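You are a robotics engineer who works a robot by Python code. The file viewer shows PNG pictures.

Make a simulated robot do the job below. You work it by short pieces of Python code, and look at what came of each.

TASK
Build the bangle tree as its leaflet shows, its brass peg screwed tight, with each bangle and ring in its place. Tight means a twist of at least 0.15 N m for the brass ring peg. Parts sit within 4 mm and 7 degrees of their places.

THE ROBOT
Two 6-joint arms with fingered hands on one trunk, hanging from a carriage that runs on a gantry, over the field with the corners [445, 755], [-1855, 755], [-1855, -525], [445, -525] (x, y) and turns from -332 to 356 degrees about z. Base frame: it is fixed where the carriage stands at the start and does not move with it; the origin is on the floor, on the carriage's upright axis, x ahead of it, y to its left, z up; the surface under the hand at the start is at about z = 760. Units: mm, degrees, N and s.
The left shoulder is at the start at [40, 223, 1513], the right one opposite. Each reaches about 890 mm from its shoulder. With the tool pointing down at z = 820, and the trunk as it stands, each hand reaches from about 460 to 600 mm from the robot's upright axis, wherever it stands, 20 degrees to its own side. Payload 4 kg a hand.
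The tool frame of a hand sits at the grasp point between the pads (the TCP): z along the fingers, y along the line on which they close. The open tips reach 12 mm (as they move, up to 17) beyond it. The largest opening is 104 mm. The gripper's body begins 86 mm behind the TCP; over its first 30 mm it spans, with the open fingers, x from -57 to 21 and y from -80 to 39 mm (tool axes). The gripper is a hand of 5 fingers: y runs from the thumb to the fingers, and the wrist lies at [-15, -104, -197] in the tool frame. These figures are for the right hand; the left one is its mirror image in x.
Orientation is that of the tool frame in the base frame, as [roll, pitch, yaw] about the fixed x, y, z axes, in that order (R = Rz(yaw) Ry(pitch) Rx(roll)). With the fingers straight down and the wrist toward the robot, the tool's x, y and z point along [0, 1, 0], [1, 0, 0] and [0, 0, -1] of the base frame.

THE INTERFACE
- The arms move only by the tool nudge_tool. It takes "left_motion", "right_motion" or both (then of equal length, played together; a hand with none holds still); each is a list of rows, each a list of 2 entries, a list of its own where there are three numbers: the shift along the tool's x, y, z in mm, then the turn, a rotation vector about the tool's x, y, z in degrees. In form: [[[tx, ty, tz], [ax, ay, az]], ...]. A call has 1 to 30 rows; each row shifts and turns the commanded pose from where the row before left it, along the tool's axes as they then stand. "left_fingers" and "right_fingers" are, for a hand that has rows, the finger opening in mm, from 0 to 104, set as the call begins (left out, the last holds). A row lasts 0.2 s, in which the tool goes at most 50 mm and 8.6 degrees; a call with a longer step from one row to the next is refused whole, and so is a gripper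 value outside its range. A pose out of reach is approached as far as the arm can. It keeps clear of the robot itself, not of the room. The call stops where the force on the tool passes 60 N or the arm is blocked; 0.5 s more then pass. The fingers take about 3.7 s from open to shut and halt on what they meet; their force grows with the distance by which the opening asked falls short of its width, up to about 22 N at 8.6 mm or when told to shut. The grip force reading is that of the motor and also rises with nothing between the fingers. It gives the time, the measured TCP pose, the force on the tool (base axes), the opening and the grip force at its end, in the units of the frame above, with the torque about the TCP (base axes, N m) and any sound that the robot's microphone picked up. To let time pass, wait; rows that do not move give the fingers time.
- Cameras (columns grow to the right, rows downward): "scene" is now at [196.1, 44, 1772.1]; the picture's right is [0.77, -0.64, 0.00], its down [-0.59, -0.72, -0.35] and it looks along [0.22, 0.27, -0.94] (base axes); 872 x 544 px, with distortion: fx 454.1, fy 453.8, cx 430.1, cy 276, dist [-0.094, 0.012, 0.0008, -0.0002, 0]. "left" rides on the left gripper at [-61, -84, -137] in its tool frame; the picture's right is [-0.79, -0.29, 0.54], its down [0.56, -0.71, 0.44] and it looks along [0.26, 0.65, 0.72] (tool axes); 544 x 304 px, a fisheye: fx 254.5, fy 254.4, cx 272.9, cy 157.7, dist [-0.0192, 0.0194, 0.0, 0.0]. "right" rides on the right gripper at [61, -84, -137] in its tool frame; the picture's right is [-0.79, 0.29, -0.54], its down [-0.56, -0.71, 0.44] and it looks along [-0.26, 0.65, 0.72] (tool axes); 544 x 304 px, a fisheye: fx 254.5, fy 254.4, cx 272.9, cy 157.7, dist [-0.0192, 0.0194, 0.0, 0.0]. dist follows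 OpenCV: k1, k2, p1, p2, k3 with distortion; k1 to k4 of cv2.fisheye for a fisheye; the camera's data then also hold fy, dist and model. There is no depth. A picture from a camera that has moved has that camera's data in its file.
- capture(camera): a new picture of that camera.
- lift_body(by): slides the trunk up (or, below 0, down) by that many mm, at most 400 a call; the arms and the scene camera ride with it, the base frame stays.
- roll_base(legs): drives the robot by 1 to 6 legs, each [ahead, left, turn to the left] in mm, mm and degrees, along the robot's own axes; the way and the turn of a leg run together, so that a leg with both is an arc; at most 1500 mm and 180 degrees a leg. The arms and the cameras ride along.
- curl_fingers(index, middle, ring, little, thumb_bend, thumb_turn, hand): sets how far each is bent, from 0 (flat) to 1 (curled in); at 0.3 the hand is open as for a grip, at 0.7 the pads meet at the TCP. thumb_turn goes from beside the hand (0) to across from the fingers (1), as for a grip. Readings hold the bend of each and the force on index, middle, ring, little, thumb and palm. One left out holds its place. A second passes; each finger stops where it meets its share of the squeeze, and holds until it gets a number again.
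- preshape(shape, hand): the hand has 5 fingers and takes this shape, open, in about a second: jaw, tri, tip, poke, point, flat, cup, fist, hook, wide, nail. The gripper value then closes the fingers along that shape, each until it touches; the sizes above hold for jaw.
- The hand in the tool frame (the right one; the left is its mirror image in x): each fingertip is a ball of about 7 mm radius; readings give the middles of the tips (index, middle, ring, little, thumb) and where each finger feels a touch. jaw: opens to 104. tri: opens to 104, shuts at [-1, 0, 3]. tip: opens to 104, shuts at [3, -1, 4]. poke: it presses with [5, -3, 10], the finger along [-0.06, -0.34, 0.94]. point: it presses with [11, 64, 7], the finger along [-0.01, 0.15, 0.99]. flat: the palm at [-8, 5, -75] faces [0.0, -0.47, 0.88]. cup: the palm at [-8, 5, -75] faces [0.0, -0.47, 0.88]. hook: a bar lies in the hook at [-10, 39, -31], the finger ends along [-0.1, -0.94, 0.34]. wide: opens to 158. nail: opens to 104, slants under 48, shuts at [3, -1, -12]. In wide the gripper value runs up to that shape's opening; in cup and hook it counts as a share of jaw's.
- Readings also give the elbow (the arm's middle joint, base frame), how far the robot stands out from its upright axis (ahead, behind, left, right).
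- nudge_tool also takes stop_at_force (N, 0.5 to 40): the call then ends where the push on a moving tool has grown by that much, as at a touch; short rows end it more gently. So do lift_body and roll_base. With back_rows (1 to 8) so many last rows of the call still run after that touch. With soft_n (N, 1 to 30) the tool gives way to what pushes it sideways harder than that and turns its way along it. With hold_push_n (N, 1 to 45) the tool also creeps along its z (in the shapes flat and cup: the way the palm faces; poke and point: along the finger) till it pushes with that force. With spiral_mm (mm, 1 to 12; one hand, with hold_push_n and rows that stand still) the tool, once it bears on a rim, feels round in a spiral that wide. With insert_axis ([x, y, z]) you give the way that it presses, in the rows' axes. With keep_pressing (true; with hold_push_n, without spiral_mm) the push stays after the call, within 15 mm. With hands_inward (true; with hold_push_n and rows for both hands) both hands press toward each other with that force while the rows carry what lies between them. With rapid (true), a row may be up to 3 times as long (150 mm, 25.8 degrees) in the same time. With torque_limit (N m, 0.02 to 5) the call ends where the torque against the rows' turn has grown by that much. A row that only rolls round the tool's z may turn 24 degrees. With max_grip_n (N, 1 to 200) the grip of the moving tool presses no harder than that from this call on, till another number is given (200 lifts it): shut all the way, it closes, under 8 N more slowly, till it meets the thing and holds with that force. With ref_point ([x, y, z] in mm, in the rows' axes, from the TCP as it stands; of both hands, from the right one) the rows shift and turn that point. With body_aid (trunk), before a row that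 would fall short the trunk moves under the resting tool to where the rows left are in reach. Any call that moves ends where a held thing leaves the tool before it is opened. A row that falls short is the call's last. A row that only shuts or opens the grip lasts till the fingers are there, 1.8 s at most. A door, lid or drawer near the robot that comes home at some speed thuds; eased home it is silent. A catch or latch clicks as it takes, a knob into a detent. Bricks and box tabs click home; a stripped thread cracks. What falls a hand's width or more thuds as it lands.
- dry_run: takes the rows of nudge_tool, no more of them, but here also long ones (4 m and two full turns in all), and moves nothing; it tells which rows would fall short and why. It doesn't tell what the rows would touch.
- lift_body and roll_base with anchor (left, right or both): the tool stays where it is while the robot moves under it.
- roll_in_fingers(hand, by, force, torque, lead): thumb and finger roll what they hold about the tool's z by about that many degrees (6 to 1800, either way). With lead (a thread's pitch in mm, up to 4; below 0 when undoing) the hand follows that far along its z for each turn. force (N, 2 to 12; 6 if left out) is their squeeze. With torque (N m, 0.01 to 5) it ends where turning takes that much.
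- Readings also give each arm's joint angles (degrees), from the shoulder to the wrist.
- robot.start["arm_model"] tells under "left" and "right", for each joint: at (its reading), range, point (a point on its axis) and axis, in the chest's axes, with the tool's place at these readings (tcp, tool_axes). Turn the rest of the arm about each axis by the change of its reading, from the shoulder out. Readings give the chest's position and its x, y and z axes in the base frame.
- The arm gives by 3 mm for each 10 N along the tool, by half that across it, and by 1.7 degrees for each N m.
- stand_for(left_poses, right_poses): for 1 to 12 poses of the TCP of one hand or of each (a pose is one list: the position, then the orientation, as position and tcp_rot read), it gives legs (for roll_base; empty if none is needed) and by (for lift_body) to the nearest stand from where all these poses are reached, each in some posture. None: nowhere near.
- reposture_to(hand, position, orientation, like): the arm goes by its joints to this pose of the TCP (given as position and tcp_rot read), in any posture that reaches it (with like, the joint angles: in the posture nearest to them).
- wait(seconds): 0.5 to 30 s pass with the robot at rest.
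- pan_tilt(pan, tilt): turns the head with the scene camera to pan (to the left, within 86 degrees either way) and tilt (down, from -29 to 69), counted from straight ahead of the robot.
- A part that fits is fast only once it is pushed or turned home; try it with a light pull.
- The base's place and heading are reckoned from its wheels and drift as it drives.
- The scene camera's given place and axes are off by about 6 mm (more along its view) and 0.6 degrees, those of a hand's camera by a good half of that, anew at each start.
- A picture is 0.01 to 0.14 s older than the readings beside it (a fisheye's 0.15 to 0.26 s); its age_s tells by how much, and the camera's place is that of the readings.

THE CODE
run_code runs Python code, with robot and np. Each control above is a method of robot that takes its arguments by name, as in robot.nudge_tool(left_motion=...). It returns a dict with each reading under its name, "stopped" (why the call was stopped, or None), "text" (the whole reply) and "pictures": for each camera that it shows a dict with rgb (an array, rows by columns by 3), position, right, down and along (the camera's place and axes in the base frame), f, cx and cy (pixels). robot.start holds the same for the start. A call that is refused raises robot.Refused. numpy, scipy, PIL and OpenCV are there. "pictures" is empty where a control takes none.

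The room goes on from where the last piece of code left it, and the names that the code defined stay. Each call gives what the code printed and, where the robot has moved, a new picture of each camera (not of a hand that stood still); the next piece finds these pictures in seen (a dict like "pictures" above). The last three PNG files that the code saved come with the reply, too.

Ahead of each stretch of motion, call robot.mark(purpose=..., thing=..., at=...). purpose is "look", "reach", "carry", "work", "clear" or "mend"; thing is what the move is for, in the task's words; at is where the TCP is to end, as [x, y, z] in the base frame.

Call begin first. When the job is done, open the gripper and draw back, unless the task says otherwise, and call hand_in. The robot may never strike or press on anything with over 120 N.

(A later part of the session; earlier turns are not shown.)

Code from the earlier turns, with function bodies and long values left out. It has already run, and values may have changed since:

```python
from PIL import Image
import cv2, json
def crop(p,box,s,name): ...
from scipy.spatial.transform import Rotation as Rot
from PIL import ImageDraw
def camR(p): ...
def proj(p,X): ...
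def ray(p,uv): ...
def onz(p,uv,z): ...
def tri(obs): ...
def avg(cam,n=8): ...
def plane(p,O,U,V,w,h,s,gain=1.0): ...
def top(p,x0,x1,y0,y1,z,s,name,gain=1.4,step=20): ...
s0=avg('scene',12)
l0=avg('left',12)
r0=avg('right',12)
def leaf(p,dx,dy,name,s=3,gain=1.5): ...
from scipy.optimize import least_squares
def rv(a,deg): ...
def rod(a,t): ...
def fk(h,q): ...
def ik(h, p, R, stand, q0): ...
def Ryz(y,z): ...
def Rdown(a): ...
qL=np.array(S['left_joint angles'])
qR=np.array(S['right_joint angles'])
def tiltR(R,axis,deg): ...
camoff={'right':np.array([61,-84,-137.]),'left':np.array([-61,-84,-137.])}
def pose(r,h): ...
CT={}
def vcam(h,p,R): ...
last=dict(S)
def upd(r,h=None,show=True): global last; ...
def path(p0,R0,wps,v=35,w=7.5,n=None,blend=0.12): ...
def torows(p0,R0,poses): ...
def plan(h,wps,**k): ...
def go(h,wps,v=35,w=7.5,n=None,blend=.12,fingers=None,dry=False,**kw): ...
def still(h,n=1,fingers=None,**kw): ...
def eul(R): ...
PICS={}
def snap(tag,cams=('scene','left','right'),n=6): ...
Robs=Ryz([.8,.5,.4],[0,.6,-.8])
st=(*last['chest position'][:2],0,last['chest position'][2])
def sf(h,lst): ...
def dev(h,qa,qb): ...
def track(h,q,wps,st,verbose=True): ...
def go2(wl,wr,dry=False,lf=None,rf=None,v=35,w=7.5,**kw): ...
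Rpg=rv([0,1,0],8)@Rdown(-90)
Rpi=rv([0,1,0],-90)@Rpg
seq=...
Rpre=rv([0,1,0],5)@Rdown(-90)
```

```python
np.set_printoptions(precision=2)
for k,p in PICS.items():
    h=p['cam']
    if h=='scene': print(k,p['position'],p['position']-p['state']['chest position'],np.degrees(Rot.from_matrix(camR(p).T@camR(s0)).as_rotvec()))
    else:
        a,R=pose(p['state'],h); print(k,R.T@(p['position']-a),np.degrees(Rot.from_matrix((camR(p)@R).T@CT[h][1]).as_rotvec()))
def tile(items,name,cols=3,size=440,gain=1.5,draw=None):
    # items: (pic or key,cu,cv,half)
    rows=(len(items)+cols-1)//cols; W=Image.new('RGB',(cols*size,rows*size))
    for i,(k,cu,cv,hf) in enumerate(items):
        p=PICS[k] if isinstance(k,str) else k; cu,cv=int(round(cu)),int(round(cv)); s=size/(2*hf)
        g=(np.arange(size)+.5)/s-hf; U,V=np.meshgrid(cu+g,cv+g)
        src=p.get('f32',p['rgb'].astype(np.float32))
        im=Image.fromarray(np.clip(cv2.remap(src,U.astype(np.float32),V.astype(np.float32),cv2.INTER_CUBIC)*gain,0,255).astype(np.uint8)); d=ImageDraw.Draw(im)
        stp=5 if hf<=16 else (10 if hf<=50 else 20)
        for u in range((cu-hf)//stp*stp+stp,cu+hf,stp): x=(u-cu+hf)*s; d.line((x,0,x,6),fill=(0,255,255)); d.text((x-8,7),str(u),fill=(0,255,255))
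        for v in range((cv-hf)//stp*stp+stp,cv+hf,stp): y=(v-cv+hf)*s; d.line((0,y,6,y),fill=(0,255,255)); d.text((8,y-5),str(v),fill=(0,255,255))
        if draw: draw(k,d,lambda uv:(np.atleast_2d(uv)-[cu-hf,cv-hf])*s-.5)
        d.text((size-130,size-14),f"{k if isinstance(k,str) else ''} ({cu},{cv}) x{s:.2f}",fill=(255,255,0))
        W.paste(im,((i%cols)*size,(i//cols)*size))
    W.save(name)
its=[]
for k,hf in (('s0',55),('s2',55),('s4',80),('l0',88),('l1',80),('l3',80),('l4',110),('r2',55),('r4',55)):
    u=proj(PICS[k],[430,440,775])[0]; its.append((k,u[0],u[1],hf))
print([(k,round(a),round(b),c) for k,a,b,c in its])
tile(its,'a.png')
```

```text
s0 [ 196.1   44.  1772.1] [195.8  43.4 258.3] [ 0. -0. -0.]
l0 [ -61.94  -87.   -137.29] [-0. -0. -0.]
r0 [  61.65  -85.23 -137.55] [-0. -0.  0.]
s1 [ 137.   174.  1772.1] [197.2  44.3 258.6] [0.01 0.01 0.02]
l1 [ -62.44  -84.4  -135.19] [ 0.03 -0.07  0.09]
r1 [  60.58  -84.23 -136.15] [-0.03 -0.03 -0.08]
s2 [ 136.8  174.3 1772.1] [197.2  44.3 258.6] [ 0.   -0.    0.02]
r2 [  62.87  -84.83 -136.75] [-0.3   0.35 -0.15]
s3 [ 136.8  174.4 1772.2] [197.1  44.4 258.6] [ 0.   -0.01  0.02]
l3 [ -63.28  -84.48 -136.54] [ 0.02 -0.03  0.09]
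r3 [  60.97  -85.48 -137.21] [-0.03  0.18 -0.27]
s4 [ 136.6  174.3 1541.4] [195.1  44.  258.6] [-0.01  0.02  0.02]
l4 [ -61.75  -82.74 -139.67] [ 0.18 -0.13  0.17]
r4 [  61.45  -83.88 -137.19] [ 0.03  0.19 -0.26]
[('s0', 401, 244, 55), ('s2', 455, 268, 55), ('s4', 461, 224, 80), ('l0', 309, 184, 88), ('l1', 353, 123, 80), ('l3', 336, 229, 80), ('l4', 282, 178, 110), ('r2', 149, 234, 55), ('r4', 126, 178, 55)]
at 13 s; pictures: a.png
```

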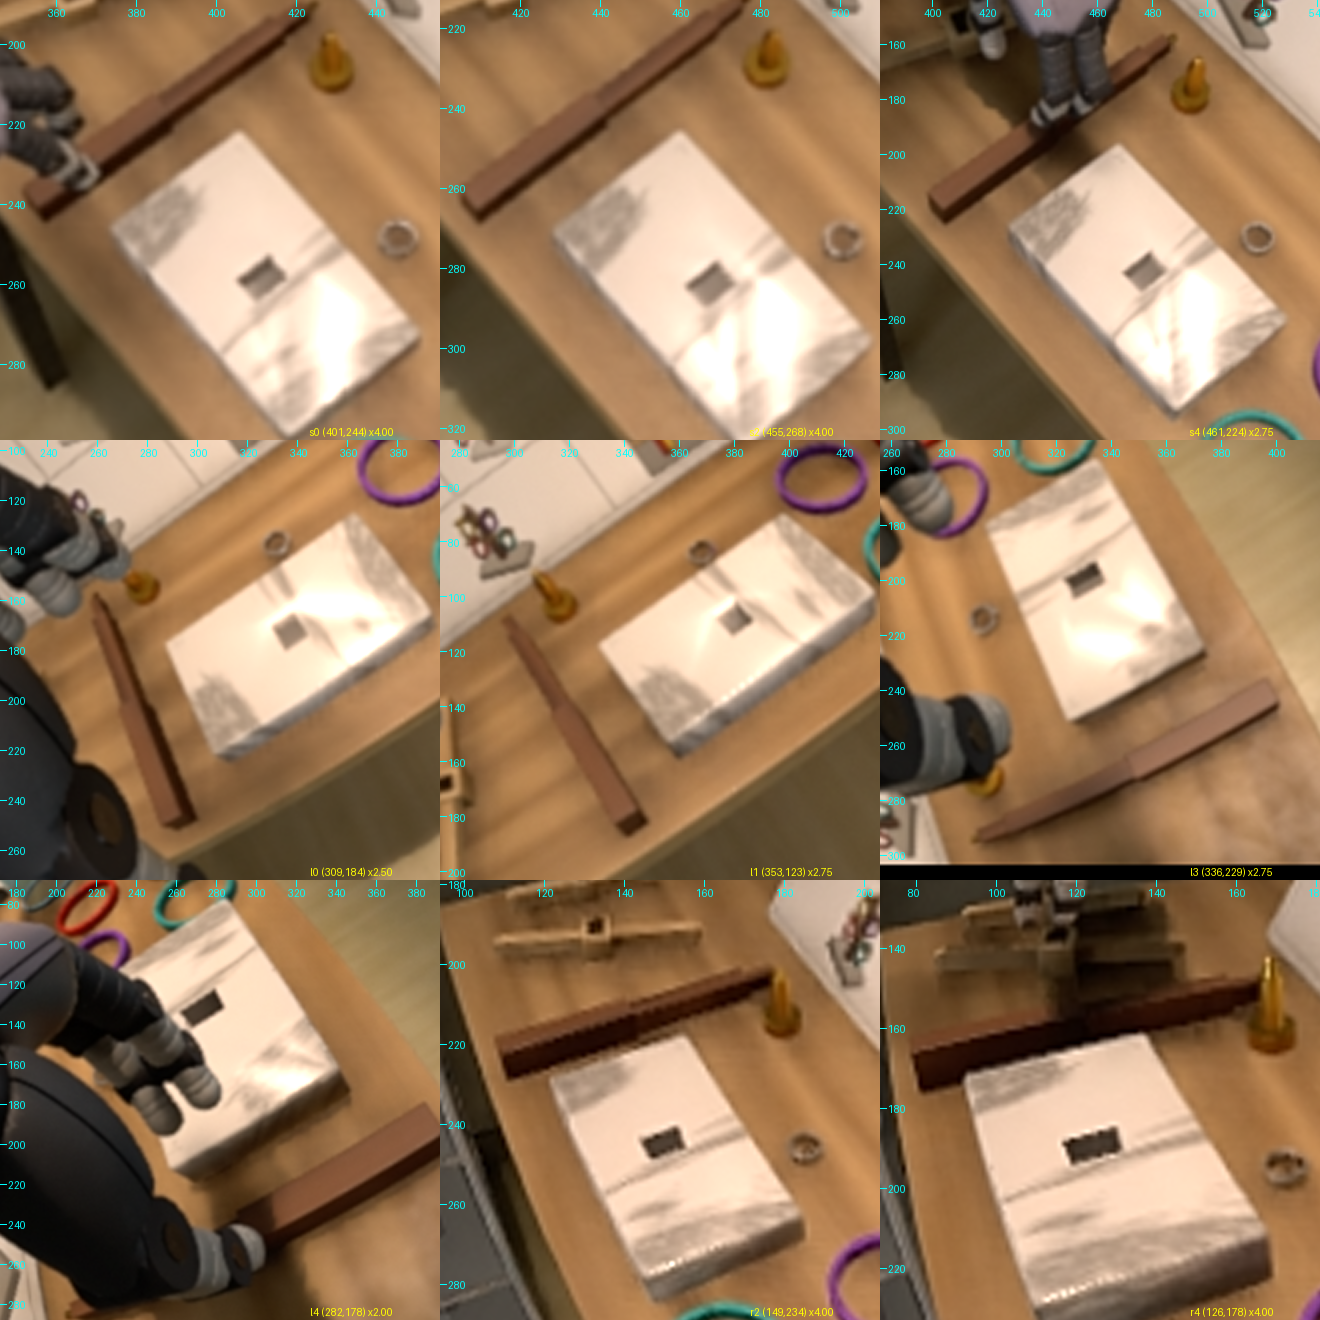

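```python
print(PICS['l1']['position']-l0['position'],PICS['r1']['position']-r0['position'],PICS['l4']['position']-PICS['l3']['position'],PICS['r4']['position']-PICS['r3']['position'])
raw={'s0':((346,189),4,dict(FL=(240,130),NL=(110,227),FR=(420,336),NR=(287,434),sock=(262,279),silver=(397,238))),
's2':((400,213),4,dict(FL=(240,130),NL=(112,229),FR=(433,341),sock=(269,284),silver=(402,241))),
's4':((381,144),2.75,dict(FL=(239,143),NL=(128,224),FR=(406,321),NR=(295,413),sock=(264,271),silver=(377,238))),
'l0':((221,96),2.5,dict(FL=(166,205),NL=(220,311),FR=(354,73),NR=(431,174),sock=(290,193),silver=(277,104))),
'l1':((273,43),2.75,dict(FL=(158,206),NL=(234,300),FR=(342,74),NR=(434,154),sock=(295,179),silver=(262,113))),
'l3':((256,149),2.75,dict(FL=(192,282),NL=(324,212),FR=(106,86),NR=(216,20),sock=(205,139),silver=(104,179))),
'l4':((172,68),2,dict(FL=(174,291),NL=(340,189),NR=(228,19),sock=(202,128))),
'r2':((94,179),4,dict(FL=(243,155),NL=(110,199),FR=(361,336),NR=(209,401),sock=(222,262),silver=(365,268))),
'r4':((71,123),4,dict(FL=(265,154),NL=(84,195),FR=(389,354),NR=(155,430),sock=(212,266),silver=(405,287)))}
OBS=[(k,n,np.array(o)+(np.array(xy)+.5)/s) for k,(o,s,d) in raw.items() for n,xy in d.items()]
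OBS+=[('s0','lbr',np.array([526,282.5])),('l0','lbr',np.array([380,63.])),('r0','lbr',np.array([119.5,227.5])),('s0','ltl',np.array([463.0,60.3])),('l0','ltl',np.array([148.5,75.7]))]
BG={'purple':(492,246),'red':(484,147),'teal':(386,247),'yellow':(380,154)}
def bscore(im,n):
    f=im.astype(float)+8; s=f.sum(2); r,g,b=f[...,0]/s,f[...,1]/s,f[...,2]/s
    return {'purple':b-g>-.02,'teal':g-r>-.04,'red':r-g>.27,'yellow':(g-b>.17)}[n]
def bcenter(p,n,c,z=765.5):
    im=plane(p,[c[0]+58,c[1]+58,z],[0,-1,0],[-1,0,0],116,116,2); m=bscore(im,n)
    v,u=np.nonzero(m); x=c[0]+58-v/2; y=c[1]+58-u/2
    s=least_squares(lambda a:np.hypot(x-a[0],y-a[1])-a[2],[x.mean(),y.mean(),34],loss='soft_l1',f_scale=5); return s.x,len(x)
for k,ns in dict(s0=BG,s2=BG,s4=BG,l0=BG,l1=BG,l3=['teal','yellow'],r0=['purple'],r2=['purple'],r4=['purple','teal'],l4=['yellow']).items():
    for n in ns:
        a,cnt=bcenter(PICS[k],n,BG[n]); OBS.append((k,n,proj(PICS[k],[a[0],a[1],765.5])[0])); print(k,n,a,cnt)
CAL={c:np.zeros(6) for c in ('scene','left','right')}
def cal(p,x=None,extra=None):
    if isinstance(p,str): p=PICS[p]
    x=CAL[p['cam']] if x is None else x
    if extra is not None: x=x+extra
    M=camR(p); q=dict(p); q['position']=p['position']+M.T@x[:3]; q['right'],q['down'],q['along']=Rot.from_rotvec(np.radians(x[3:])).as_matrix().T@M; return q
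def BA():
    global PT,VW
    names=sorted({o[1] for o in OBS}); views=sorted({o[0] for o in OBS}); cams=['scene','left','right']
    X0=np.array([tri([(PICS[k],uv) for k,m,uv in OBS if m==n])[0] for n in names])
    def un(x): return dict(zip(cams,x[:18].reshape(3,6))),dict(zip(views,x[18:18+6*len(views)].reshape(-1,6))),dict(zip(names,x[18+6*len(views):].reshape(-1,3)))
    def f(x):
        C,V,X=un(x); cp={k:cal(k,C[PICS[k]['cam']],V[k]) for k in views}
        r=[(proj(cp[k],X[n])[0]-uv)/.4 for k,n,uv in OBS]
        r+=[C['scene']/[4,4,7,.5,.5,.5],C['left']/[2.5,2.5,3,.3,.3,.3],C['right']/[2.5,2.5,3,.3,.3,.3]]
        r+=[V[k]/([.4]*3+[.03]*3 if k[0]=='s' else [.7]*3+[.1]*3) for k in views]
        return np.concatenate(r)
    s=least_squares(f,np.r_[np.zeros(18+6*len(views)),X0.ravel()],loss='soft_l1',f_scale=2)
    C,VW,PT=un(s.x); CAL.update(C); print('rms',np.sqrt(np.mean(s.fun[:2*len(OBS)]**2))*.4)
    for d in (C,VW,PT):
        for k,v in d.items(): print(k,v)
BA()
```

```text
[-57.7 130.2  -0.2] [-58.  129.2  -0.5] [   0.8   -1.  -227.7] [   0.8    1.3 -229.2]
s0 purple [500.14 246.89  34.93] 9012
s0 red [490.77 147.32  34.79] 4266
s0 teal [394.41 247.96  35.11] 9146
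s0 yellow [386.97 155.15  34.68] 3440
s2 purple [500.91 245.5   35.  ] 9012
s2 red [491.58 146.48  34.8 ] 4873
s2 teal [395.36 246.55  34.94] 8946
s2 yellow [387.46 154.8   34.86] 4475
s4 purple [500.13 244.08  35.04] 8636
s4 red [490.91 144.71  35.02] 6160
s4 teal [394.27 245.1   35.06] 8434
s4 yellow [387.29 152.8   34.97] 6793
l0 purple [489.95 241.21  35.18] 9979
l0 red [481.25 141.8   35.12] 8708
l0 teal [383.57 242.02  35.36] 9190
l0 yellow [377.68 148.86  35.51] 11383
l1 purple [491.44 239.72  34.93] 11787
l1 red [482.64 140.75  34.8 ] 10520
l1 teal [385.43 240.34  35.31] 10917
l1 yellow [379.64 147.27  35.62] 14695
l3 teal [380.49 243.6   35.36] 10221
l3 yellow [373.07 151.2   35.3 ] 13454
r0 purple [477.51 244.8   44.54] 16170
r2 purple [487.65 247.67  37.13] 11844
r4 purple [490.46 248.14  34.63] 9832
r4 teal [385.55 248.64  35.44] 10210
l4 yellow [379.49 145.69  35.56] 18735
rms 0.477265677433827
scene [-2.85 -1.8   3.96 -0.41 -0.2  -0.16]
left [-2.37 -3.03  2.01  0.05 -0.1   0.18]
right [-2.45 -4.5   1.46 -0.19  0.11 -0.2 ]
l0 [-0.37 -0.22  0.05  0.01 -0.05  0.08]
l1 [-0.21 -0.05 -0.31  0.05  0.04  0.02]
l3 [ 0.15  0.12  0.38 -0.11 -0.05 -0.14]
l4 [ 0.26 -0.05 -0.    0.04  0.06  0.04]
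r0 [ 0.11 -0.31  0.76  0.    0.1   0.07]
r2 [ 0.15  0.42  0.01 -0.09  0.04 -0.1 ]
r4 [-0.44 -0.38 -0.66  0.06 -0.14 -0.  ]
s0 [-0.04 -0.12 -0.    0.01 -0.   -0.01]
s2 [ 0.04  0.25  0.01 -0.03  0.    0.  ]
s4 [-0.03 -0.14  0.01  0.01 -0.    0.  ]
FL [462.93 470.52 791.85]
FR [462.31 302.53 792.66]
NL [365.64 468.79 792.38]
NR [365.34 302.74 791.22]
lbr [591.24 179.15 768.73]
ltl [ 731.47  596.25 1032.99]
purple [486.11 244.94 776.81]
red [479.9  147.72 773.87]
silver [496.24 362.19 772.86]
sock [412.79 385.94 794.41]
teal [383.9  246.25 775.32]
yellow [377.77 155.31 774.61]
at 13 s; pictures: none, as the robot has not moved
```

```python
for t in '01234':
    stt=PICS['s'+t]['state']; ch=PICS['s'+t]['position']-[196.3,44,258.5]
    for h in ('left','right'):
        if h[0]+t not in PICS: continue
        p,R,_=fk(h,stt[h+'_joint angles']); a,Ra=pose(stt,h); c=PICS[h[0]+t]
        Rc=camR(c).T@CT[h][1]
        print(t,h,'read-fk',a-p-ch,'cam-fk',c['position']-R@camoff[h]-p-ch,np.degrees(Rot.from_matrix(Ra@R.T).as_rotvec()),np.degrees(Rot.from_matrix(Rc@R.T).as_rotvec()))
def tips(stt,h):
    p,R=pose(stt,h); return np.array(stt[h+'_fingertips'])@R.T+p
def drawtips(k,d,T,usecal=True):
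    p=cal(k) if usecal else PICS[k]
    for h in ('left','right'):
        for X in tips(PICS[k]['state'],h)[[0,1,4]]:
            v=X-p['position']; v/=np.linalg.norm(v); a=np.cross(v,[0,0,1.]); a/=np.linalg.norm(a); b=np.cross(v,a)
            t=np.linspace(0,2*np.pi,24)[:,None]; uv=T(proj(p,X+7*(np.cos(t)*a+np.sin(t)*b))); d.line([tuple(x) for x in uv],fill=(0,255,0) if usecal else (255,0,0))
its=[]
for k,h,hf in (('l4','left',65),('l3','left',65),('r4','left',22),('s4','left',30),('s3','left',30),('s4','right',55),('r4','right',90),('l4','right',22),('s2','right',55)):
    u=proj(PICS[k],tips(PICS[k]['state'],h)[[0,4]]).mean(0); its.append((k,u[0],u[1],hf))
tile(its,'a.png',draw=lambda k,d,T:(drawtips(k,d,T),drawtips(k,d,T,False)),gain=1.8)
```

```text
0 left read-fk [ 0.86  0.27 -1.35] cam-fk [-2.15 -0.53 -1.  ] [-0.03  0.01 -0.05] [-0.03  0.01 -0.05]
0 right read-fk [-0.25  0.69 -0.95] cam-fk [-1.34  1.1  -0.21] [0.05 0.09 0.08] [0.05 0.09 0.08]
1 left read-fk [-0.34  0.97  0.55] cam-fk [-0.75 -0.33 -1.2 ] [-0.03  0.01 -0.05] [-0.1   0.04 -0.14]
1 right read-fk [-0.15  1.19 -0.15] cam-fk [-0.24  0.3  -0.71] [0.15 0.09 0.08] [0.13 0.06 0.16]
2 right read-fk [ 0.76 -0.72  0.08] cam-fk [-0.99  0.72  0.94] [-0.26  0.05 -0.02] [ 0.2  -0.05  0.08]
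3 left read-fk [-0.22 -0.31 -0.75] cam-fk [-2.44  0.1  -0.94] [ 0.05  0.01 -0.04] [ 0.06  0.04 -0.14]
3 right read-fk [ 0.13  0.91 -0.54] cam-fk [-0.81  0.15 -0.65] [-0.05  0.12 -0.01] [0.11 0.03 0.25]
4 left read-fk [-0.33  0.38 -1.76] cam-fk [-1.11 -0.62  0.72] [-0.15 -0.02  0.15] [ 0.01  0.11 -0.04]
4 right read-fk [ 0.87  0.71 -0.85] cam-fk [ 0.59  1.29 -0.26] [-0.09  0.03 -0.1 ] [ 0.04 -0.02  0.19]
at 13 s; pictures: a.png
```

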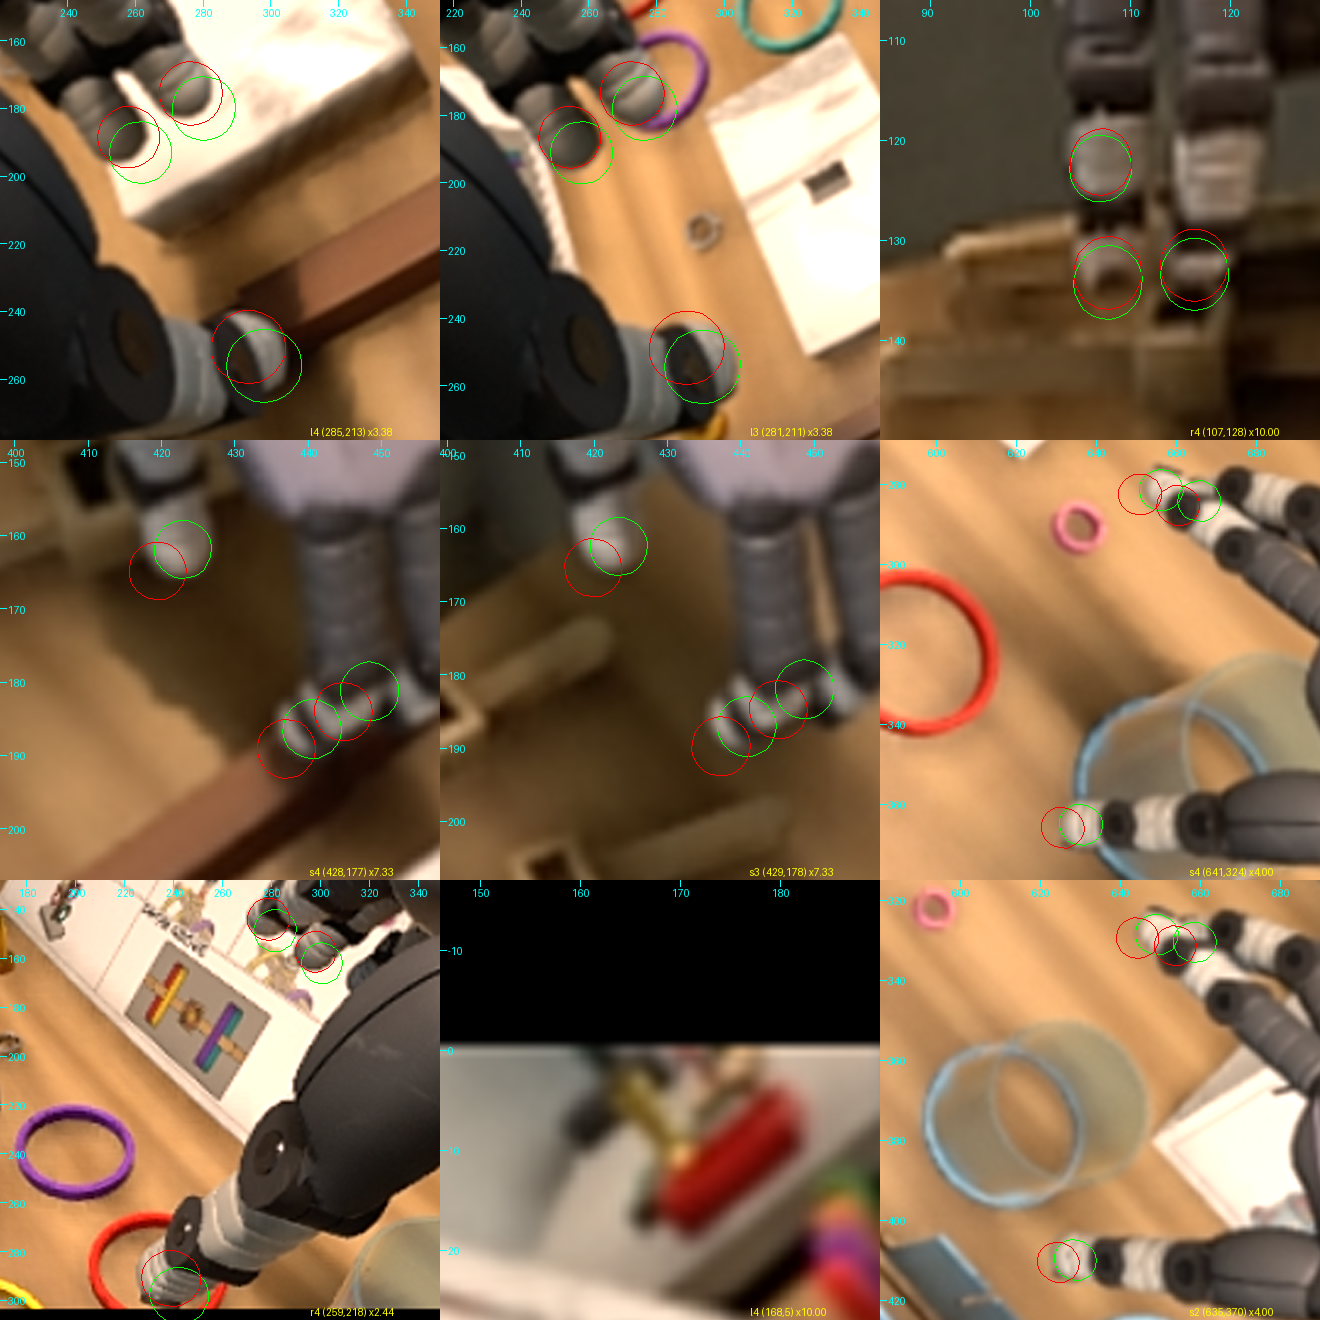

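```python
HEADOFF=np.array([196.3,44,258.5]); FKB=np.array([0.1,0.5,-0.7])
def orth(M): u,_,v=np.linalg.svd(M); return u@v
def hpose(stt,h,sc):
    # fused hand pose: joints+chest (from scene camera) and the reading
    p,R,_=fk(h,stt[h+'_joint angles']); a,Ra=pose(stt,h)
    Rc=orth(camR(sc).T@camR(s0)); Rc=rv([0,0,1],np.degrees(np.arctan2(Rc[1,0],Rc[0,0]))+1e-9)
    pf=Rc@(p-HEADOFF+FKB)+sc['position']
    return .6*pf+.4*a, orth(.6*Rc@orth(R)+.4*Ra)
for k,p in PICS.items():
    p['hp']={h:hpose(p['state'],h,PICS['s'+k[1:]]) for h in ('left','right')}
def snap(tag,cams=('scene','left','right'),n=6):
    sc=avg('scene',n if 'scene' in cams else 1)
    for c in set(cams)|{'scene'}:
        p=sc if c=='scene' else avg(c,n); p['cam']=c; p['state']={k:v for k,v in last.items() if k not in('pictures','arm_model')}
        p['hp']={h:hpose(p['state'],h,sc) for h in ('left','right')}; PICS[c[0]+tag]=p
def cal(p,x=None,extra=None):
    if isinstance(p,str): p=PICS[p]
    h=p['cam']; x=CAL[h] if x is None else x
    if extra is not None: x=x+extra
    if h=='scene': M=orth(camR(p)); pos=p['position']
    else:
        a,R=p['hp'][h]; M=CTM[h]@R.T; pos=a+R@camoff[h]
    q=dict(p); q['position']=pos+M.T@x[:3]; q['right'],q['down'],q['along']=Rot.from_rotvec(np.radians(x[3:])).as_matrix().T@M; return q
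CTM={h:orth(np.mean([camR(p)@p['hp'][h][1] for p in PICS.values() if p['cam']==h],0)) for h in ('left','right')}
def tips(k,h):
    p,R=PICS[k]['hp'][h]; return np.array(PICS[k]['state'][h+'_fingertips'])@R.T+p
def circ(p,X,r,n=24):
    v=X-p['position']; v/=np.linalg.norm(v); a=np.cross(v,[0.01,0,1.]); a/=np.linalg.norm(a); b=np.cross(v,a)
    t=np.linspace(0,2*np.pi,n)[:,None]; return proj(p,X+r*(np.cos(t)*a+np.sin(t)*b))
def drawtips(k,d,T):
    p=cal(k)
    for h in ('left','right'):
        for X in tips(k,h)[[0,1,4]]: d.line([tuple(x) for x in T(circ(p,X,7))],fill=(0,255,0))
CAL['left'][:]=0; CAL['right'][:]=0
tile([('l3',266,180,25),('l3',290,250,25),('l1',255,148,30),('l0',258,152,30),('r0',290,148,25),('r2',290,148,25),('r1',242,285,20),('l1',305,285,20),('l4',135,20,20)],'a.png',draw=drawtips,gain=2.2)
for k in ('l3','l1','l0','r0','r2','r1'): print(k,proj(cal(k),tips(k,PICS[k]['cam'])[[0,1,4]]).ravel())
```

```text
l3 [275.7  172.75 257.15 185.86 292.44 248.06]
l1 [266.97 142.69 247.88 157.62 307.81 291.2 ]
l0 [266.97 142.69 247.88 157.62 307.81 291.2 ]
r0 [278.27 143.48 297.54 156.87 238.46 290.61]
r2 [278.27 143.48 297.54 156.87 238.46 290.61]
r1 [278.27 143.48 297.54 156.87 238.46 290.61]
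at 13 s; pictures: a.png
```

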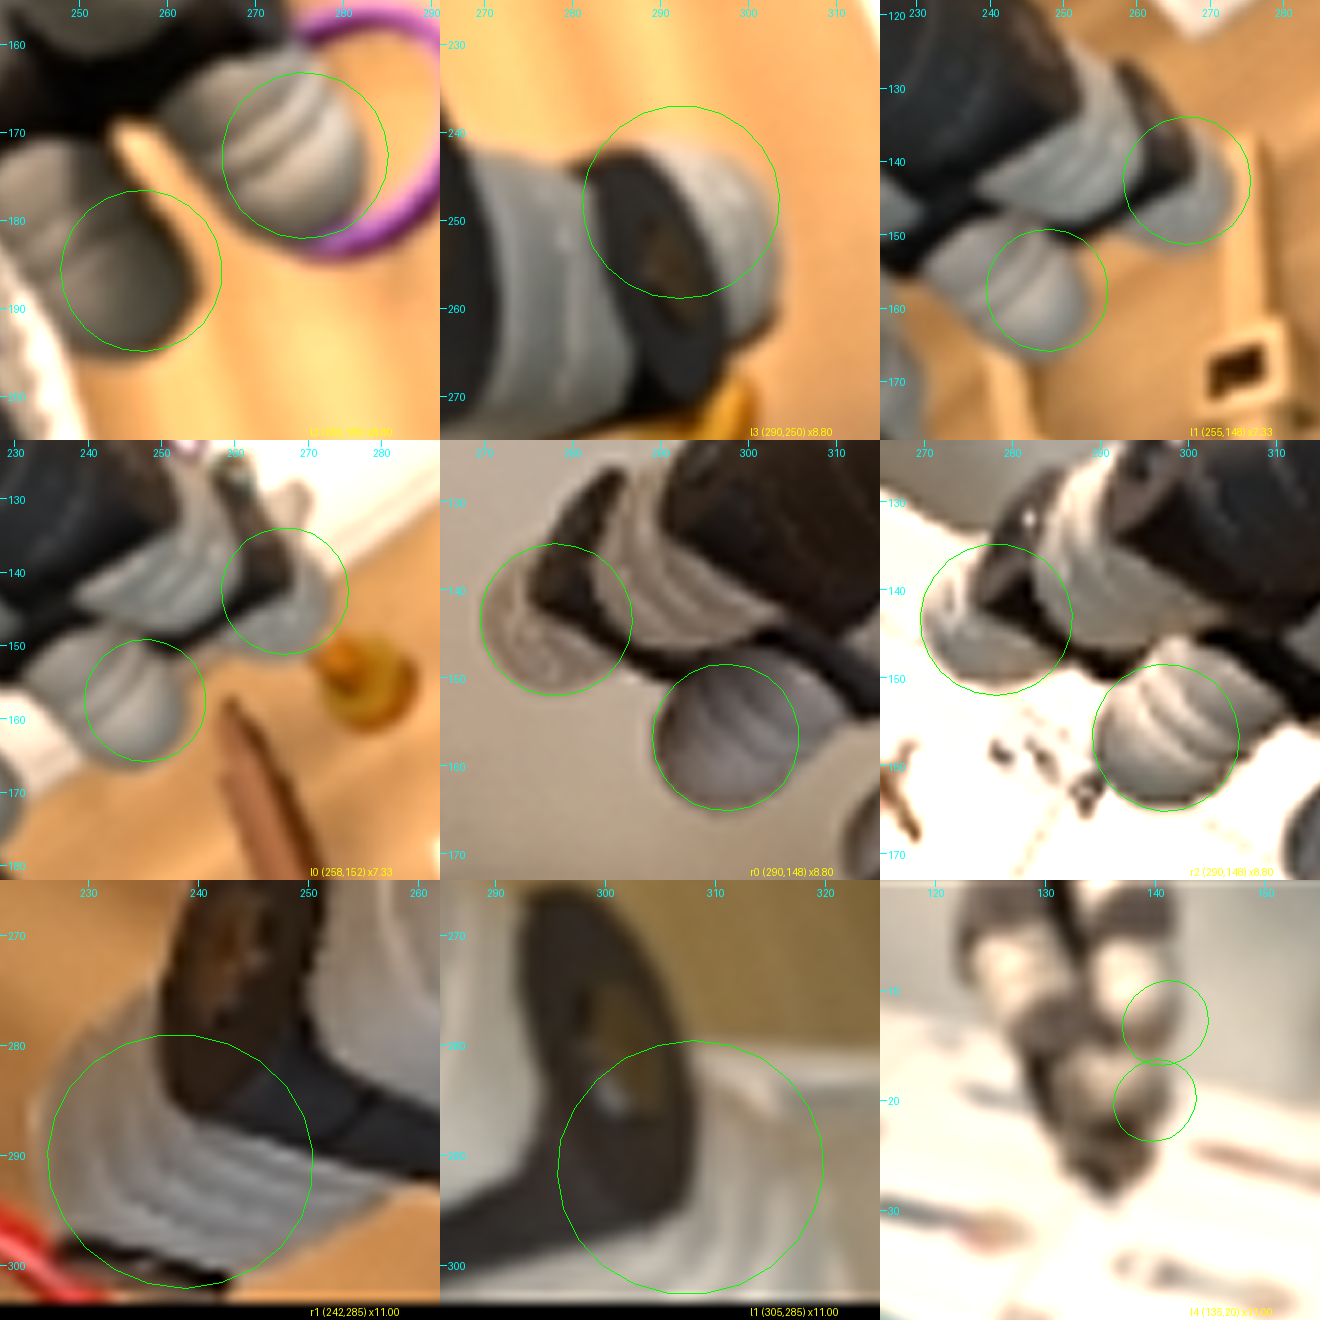

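```python
OBS=[o for o in OBS if not(o[0] in('r0','r2') and o[1]=='purple')]
OBS+=[('r0','purple',proj(r0,[490.3,248,760])[0]),('r0','pink',np.array([143.4,247.6])),('s4','pink',np.array([635.6,291.0])),('s2','pink',np.array([593.6,322.2])),('l0','pink',np.array([394.5,54.5]))]
TIPOBS=[('l3','left',0,(273.6,173.3),.5),('l3','left',1,(255.2,187),.5),('l1','left',0,(265,143.4),.5),('l1','left',1,(245.9,158.6),.5),('r0','right',0,(278.2,142.9),.4),('r0','right',1,(297.5,156.4),.4),
('s4','left',4,(421.7,161.6),.8),('s4','right',4,(628.8,365),.8),('s2','right',4,(627.8,410.2),.8),('s4','right',0,(655.5,281.7),.8),('s2','right',0,(648,328.5),.8),('r4','left',4,(107,122.3),.8)]
def BA():
    global PT,VW
    names=sorted({o[1] for o in OBS}); views=sorted({o[0] for o in OBS}); cams=['scene','left','right']
    X0=np.array([tri([(PICS[k],uv) for k,m,uv in OBS if m==n])[0] for n in names])
    TX=[tips(k,h)[i] for k,h,i,uv,sg in TIPOBS]
    def un(x): return dict(zip(cams,x[:18].reshape(3,6))),dict(zip(views,x[18:18+6*len(views)].reshape(-1,6))),dict(zip(names,x[18+6*len(views):].reshape(-1,3)))
    def f(x):
        C,V,X=un(x); cp={k:cal(k,C[PICS[k]['cam']],V[k]) for k in views}
        r=[(proj(cp[k],X[n])[0]-uv)/.4 for k,n,uv in OBS]
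        r+=[(proj(cal(k,C[PICS[k]['cam']]),T)[0]-uv)/sg for (k,h,i,uv,sg),T in zip(TIPOBS,TX)]
        r+=[C['scene']/[4,4,7,.5,.5,.5],C['left']/[2,2,3,.3,.3,.3],C['right']/[2,2,3,.3,.3,.3]]
        r+=[V[k]/([.4]*3+[.03]*3 if k[0]=='s' else [.5]*3+[.07]*3) for k in views]
        return np.concatenate(r)
    s=least_squares(f,np.r_[np.zeros(18+6*len(views)),X0.ravel()],loss='soft_l1',f_scale=2)
    C,VW,PT=un(s.x); CAL.update(C); print('rms',np.sqrt(np.mean(s.fun[:2*len(OBS)]**2))*.4, s.fun[2*len(OBS):2*len(OBS)+2*len(TIPOBS)])
    for d in (C,PT):
        for k,v in d.items(): print(k,v)
BA()
top(cal('l3'),320,600,280,560,782,4,'a.png',gain=1.2); top(cal('l4'),320,600,280,560,782,4,'b.png'); top(cal('l1'),320,600,440,760,782,4,'c.png')
```

```text
rms 0.38654606991363694 [ 0.77  0.86  0.02  0.19  0.39 -0.77  0.1  -0.69  0.13  0.19 -0.35  0.1   0.95 -0.94  8.11  0.23 -0.84 -0.92 -0.11 -0.32 -0.31 -0.35  0.38 -2.  ]
scene [-0.6  -2.59  4.26 -0.55 -0.28 -0.2 ]
left [ 1.99 -0.91  3.76 -0.13 -0.21  0.23]
right [-0.1   0.62 -0.95  0.04  0.04 -0.34]
FL [465.07 471.78 783.32]
FR [464.84 302.14 783.79]
NL [366.64 469.88 783.77]
NR [366.66 302.09 782.38]
lbr [589.95 177.15 763.45]
ltl [ 734.88  597.78 1026.63]
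pink [584.93 137.57 764.17]
purple [490.67 244.64 765.87]
red [482.73 146.05 764.7 ]
silver [499.02 362.44 763.91]
sock [414.52 386.28 785.94]
teal [385.66 245.17 766.  ]
yellow [379.6  153.59 765.79]
at 13 s; pictures: a.png, b.png, c.png
```

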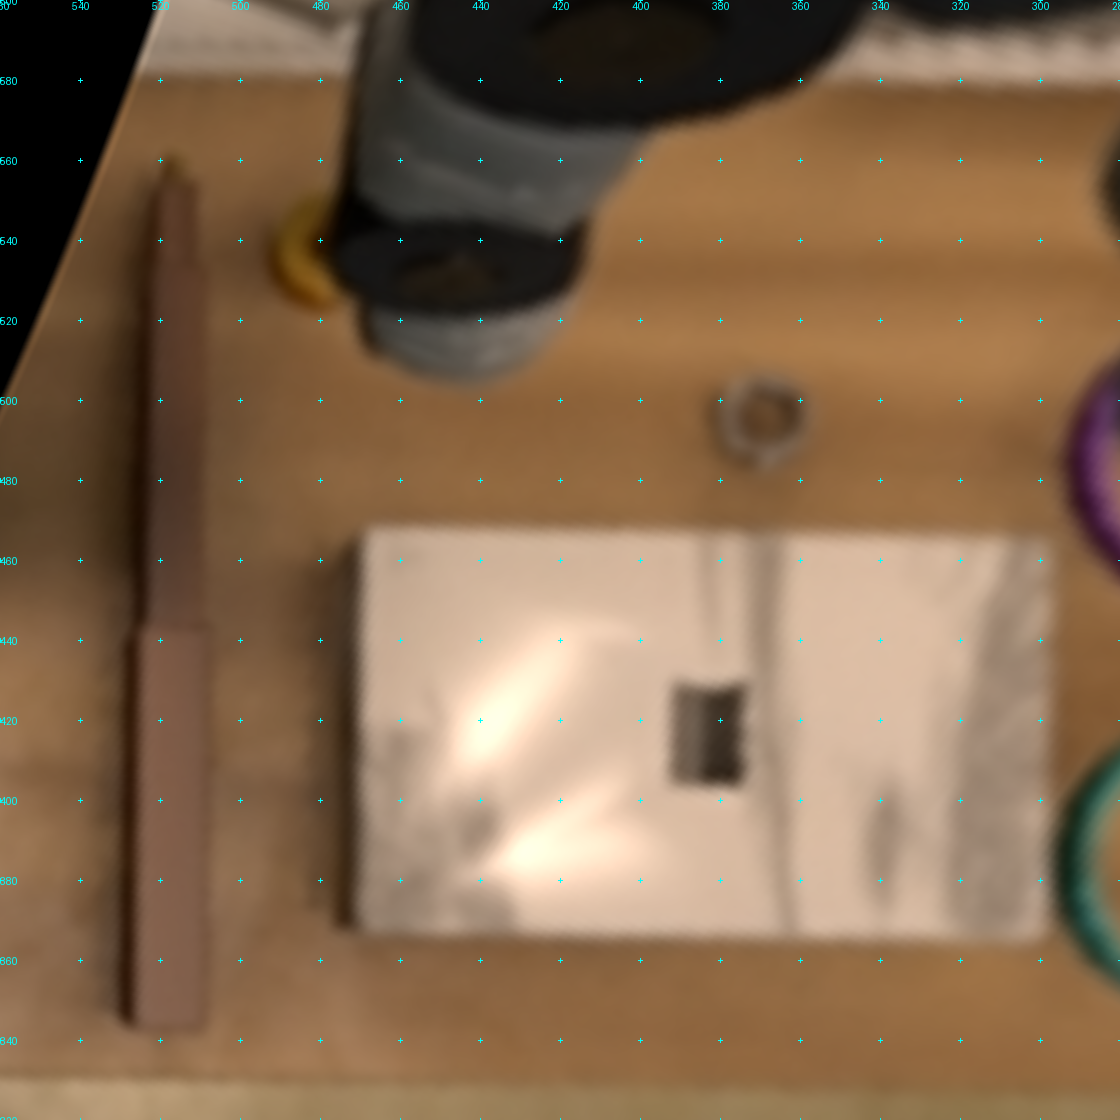

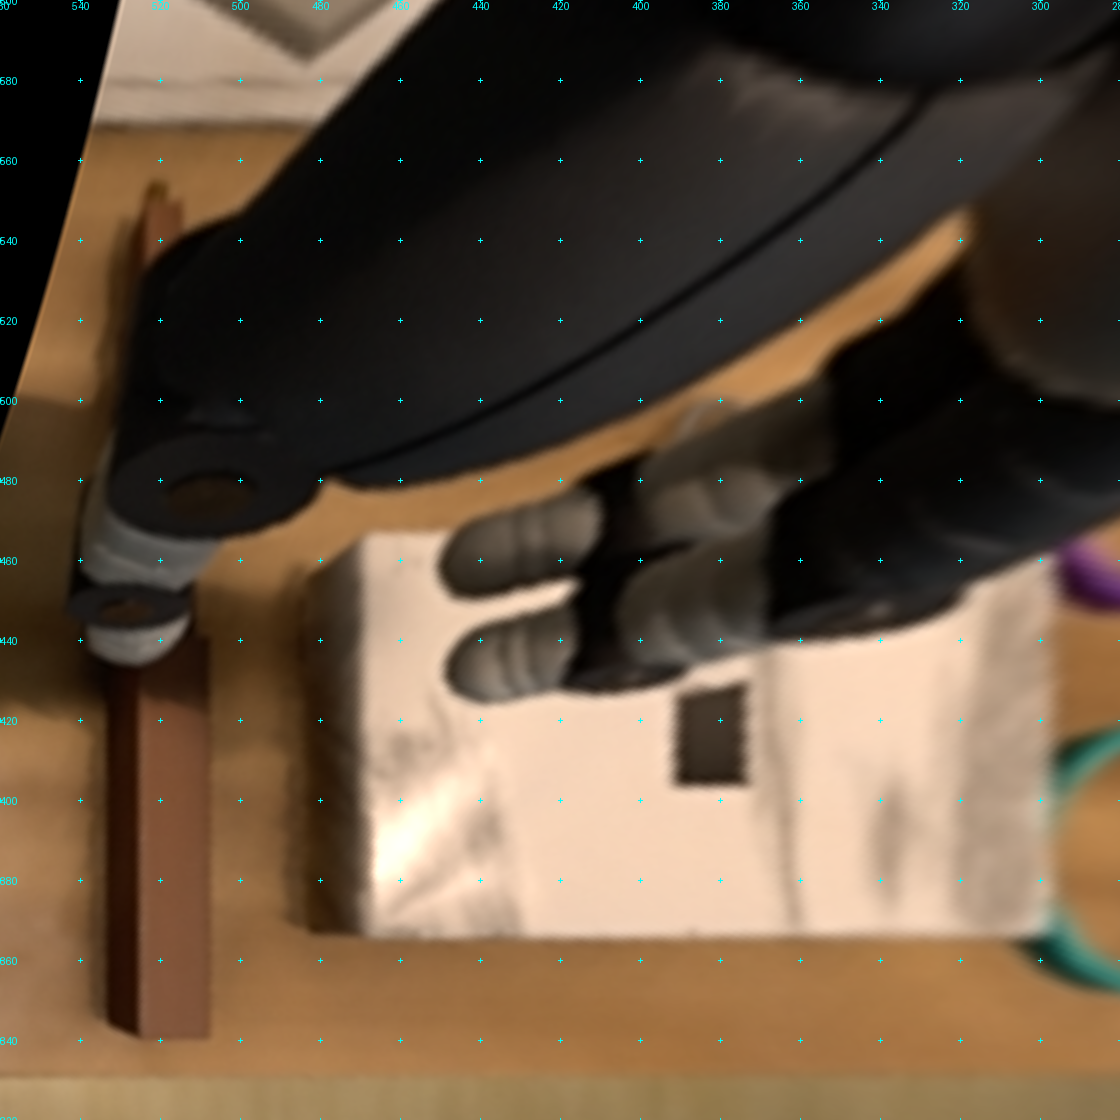

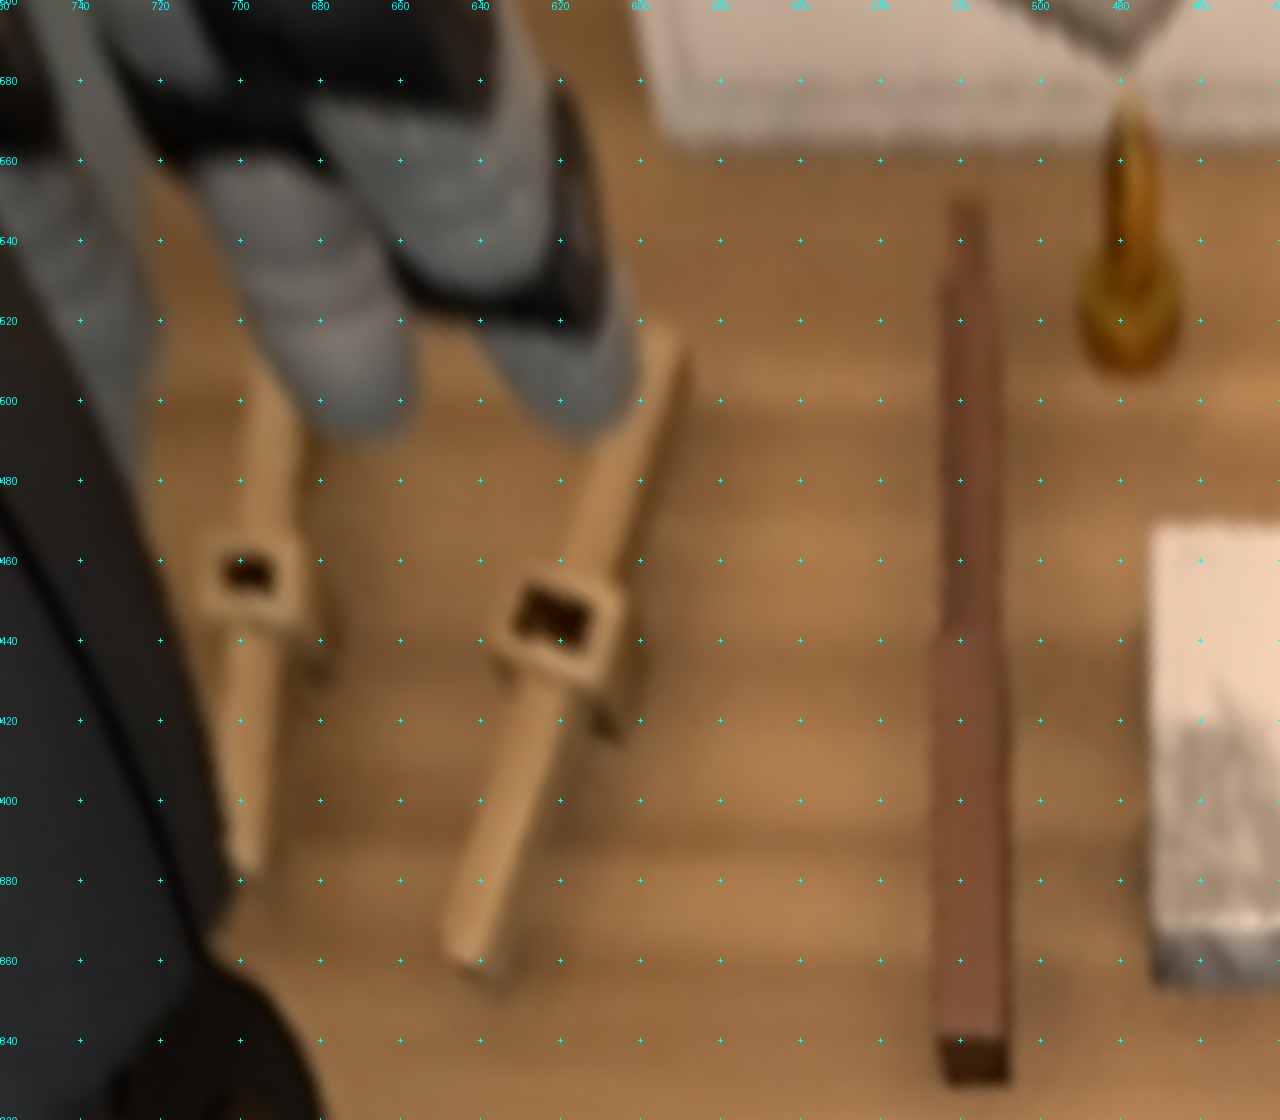

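```python
TIPOBS=[t for t in TIPOBS if not(t[0]=='s4' and t[1]=='right' and t[2]==4)]
Rpg=rv([0,1,0],10)@Rdown(-90); Rpi=rv([0,1,0],-90)@Rpg
robot.mark(purpose='reach',thing='post of the bangle tree',at=[423,517.7,775.5])
go('left',[([423,517.7,775.5],Rpg)],v=22,fingers=36)
snap('5')
print(PICS['l5']['hp']['left'][0],tips('l5','left'))
crop(PICS['l5'],(180,80,480,304),4,'a.png'); top(cal('l5'),320,480,440,560,784,6,'b.png')
```

```text
t 14.1 stopped: None
  left position=[423.6, 518.1, 777.4] tcp_rot=[-180.0, 9.9, 0.2] ft_force=[0.5, 2.9, 2.7] moment=[-0.12, -0.04, 0.06] opening=36.5 grasp_force=0.1 finger forces=[0.0, 3.6, 0.0, 0.0, 0.0, 0.1] joint angles=[35.7, 22.8, 0.0, 50.1, 52.9, -104.8, -96.9]
  > left_touch: [-, [10.2, 49.1, -12.7], -, -, -]
  > left joints allow a turn about the tool's z of: [10.0, -240.0]
[423.6  518.55 777.26] [[415.56 493.63 774.39]
 [433.55 495.48 773.39]
 [459.54 526.02 826.92]
 [475.7  528.46 831.72]
 [423.45 544.35 774.55]]
at 14 s; pictures: scene, left, a.png, b.png
```

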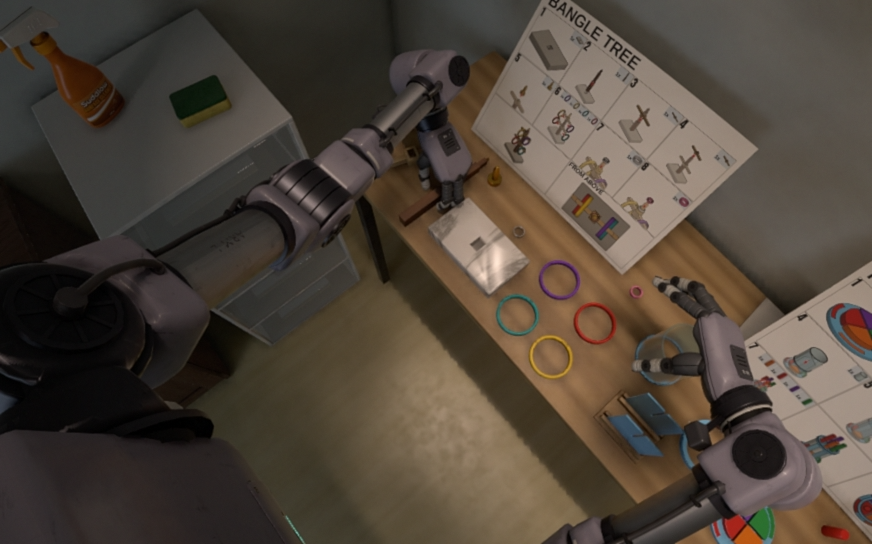

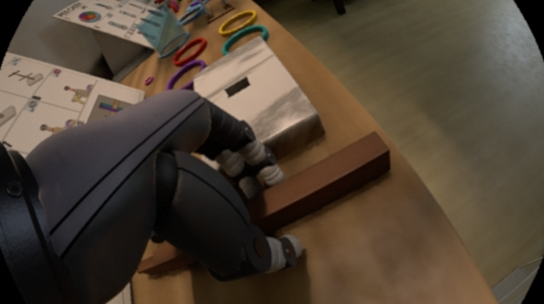

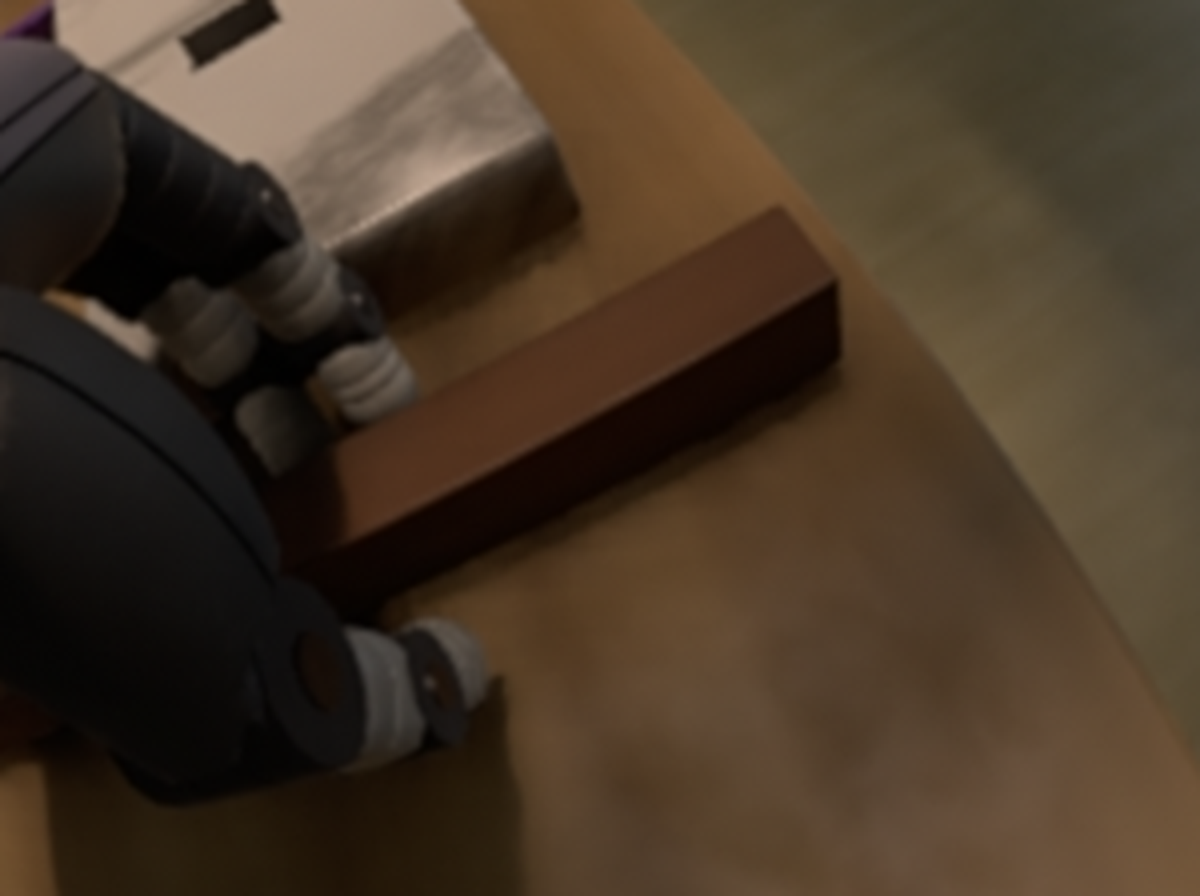

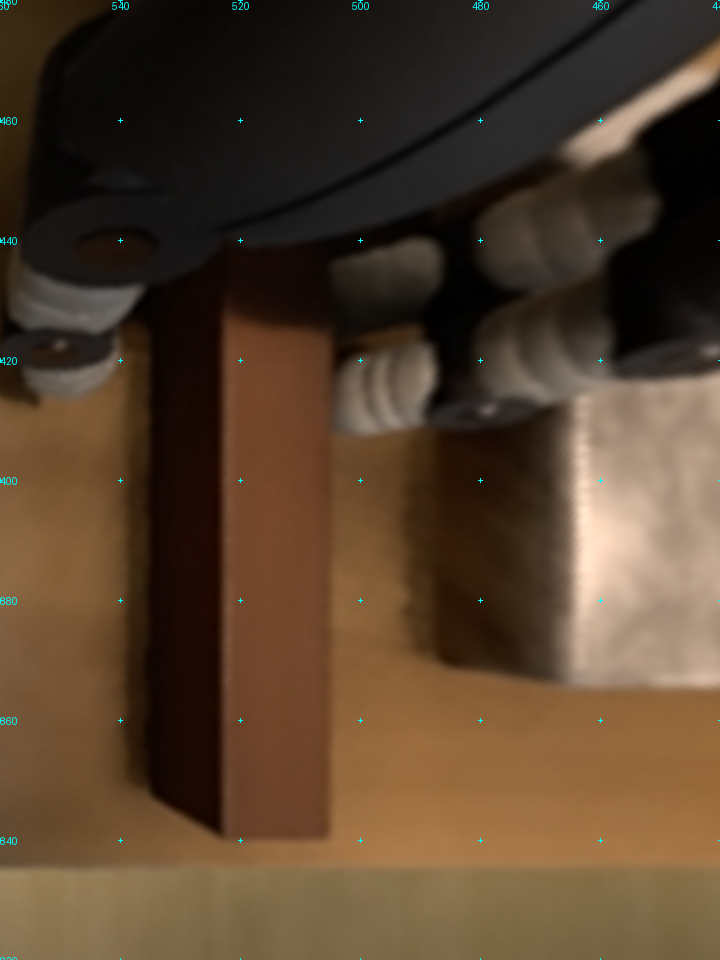

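```python
still('left',1,fingers=0)
print(last['left_fingertips'])
snap('6')
print(PICS['l6']['hp']['left'][0],tips('l6','left'))
crop(PICS['l6'],(180,80,480,304),4,'a.png'); top(cal('l6'),320,480,340,560,786,6,'b.png')
```

```text
t 16.2 stopped: None
  left position=[422.9, 516.7, 777.3] tcp_rot=[-179.9, 9.9, 0.2] ft_force=[0.1, -0.3, 0.8] moment=[-0.01, -0.02, 0.0] opening=12.6 grasp_force=22.2 finger forces=[10.6, 9.3, 0.1, 0.1, 19.5, 0.0] joint angles=[35.5, 22.7, 0.0, 50.3, 52.7, -104.8, -96.8]
  > left_mean force: [-0.04, 0.05, 0.28]
  > left_touch: [[-6.3, 6.2, 3.9], [9.9, 6.6, 3.2], -, -, [0.4, -11.0, 2.6]]
  > right_mean force: [0.09, -0.17, -0.15]
  > left joints allow a turn about the tool's z of: [10.0, -240.0]
[[-5.5, 10.7, 4.4], [9.9, 11.8, 2.9], [25.6, -7.6, -59.8], [42.0, -9.2, -64.3], [-0.6, -15.1, 0.5]]
[422.76 517.45 776.5 ] [[416.61 506.75 773.08]
 [432.04 505.68 771.89]
 [458.31 524.95 830.98]
 [475.24 526.58 832.58]
 [422.05 532.55 776.16]]
at 16 s; pictures: scene, left, a.png, b.png
```

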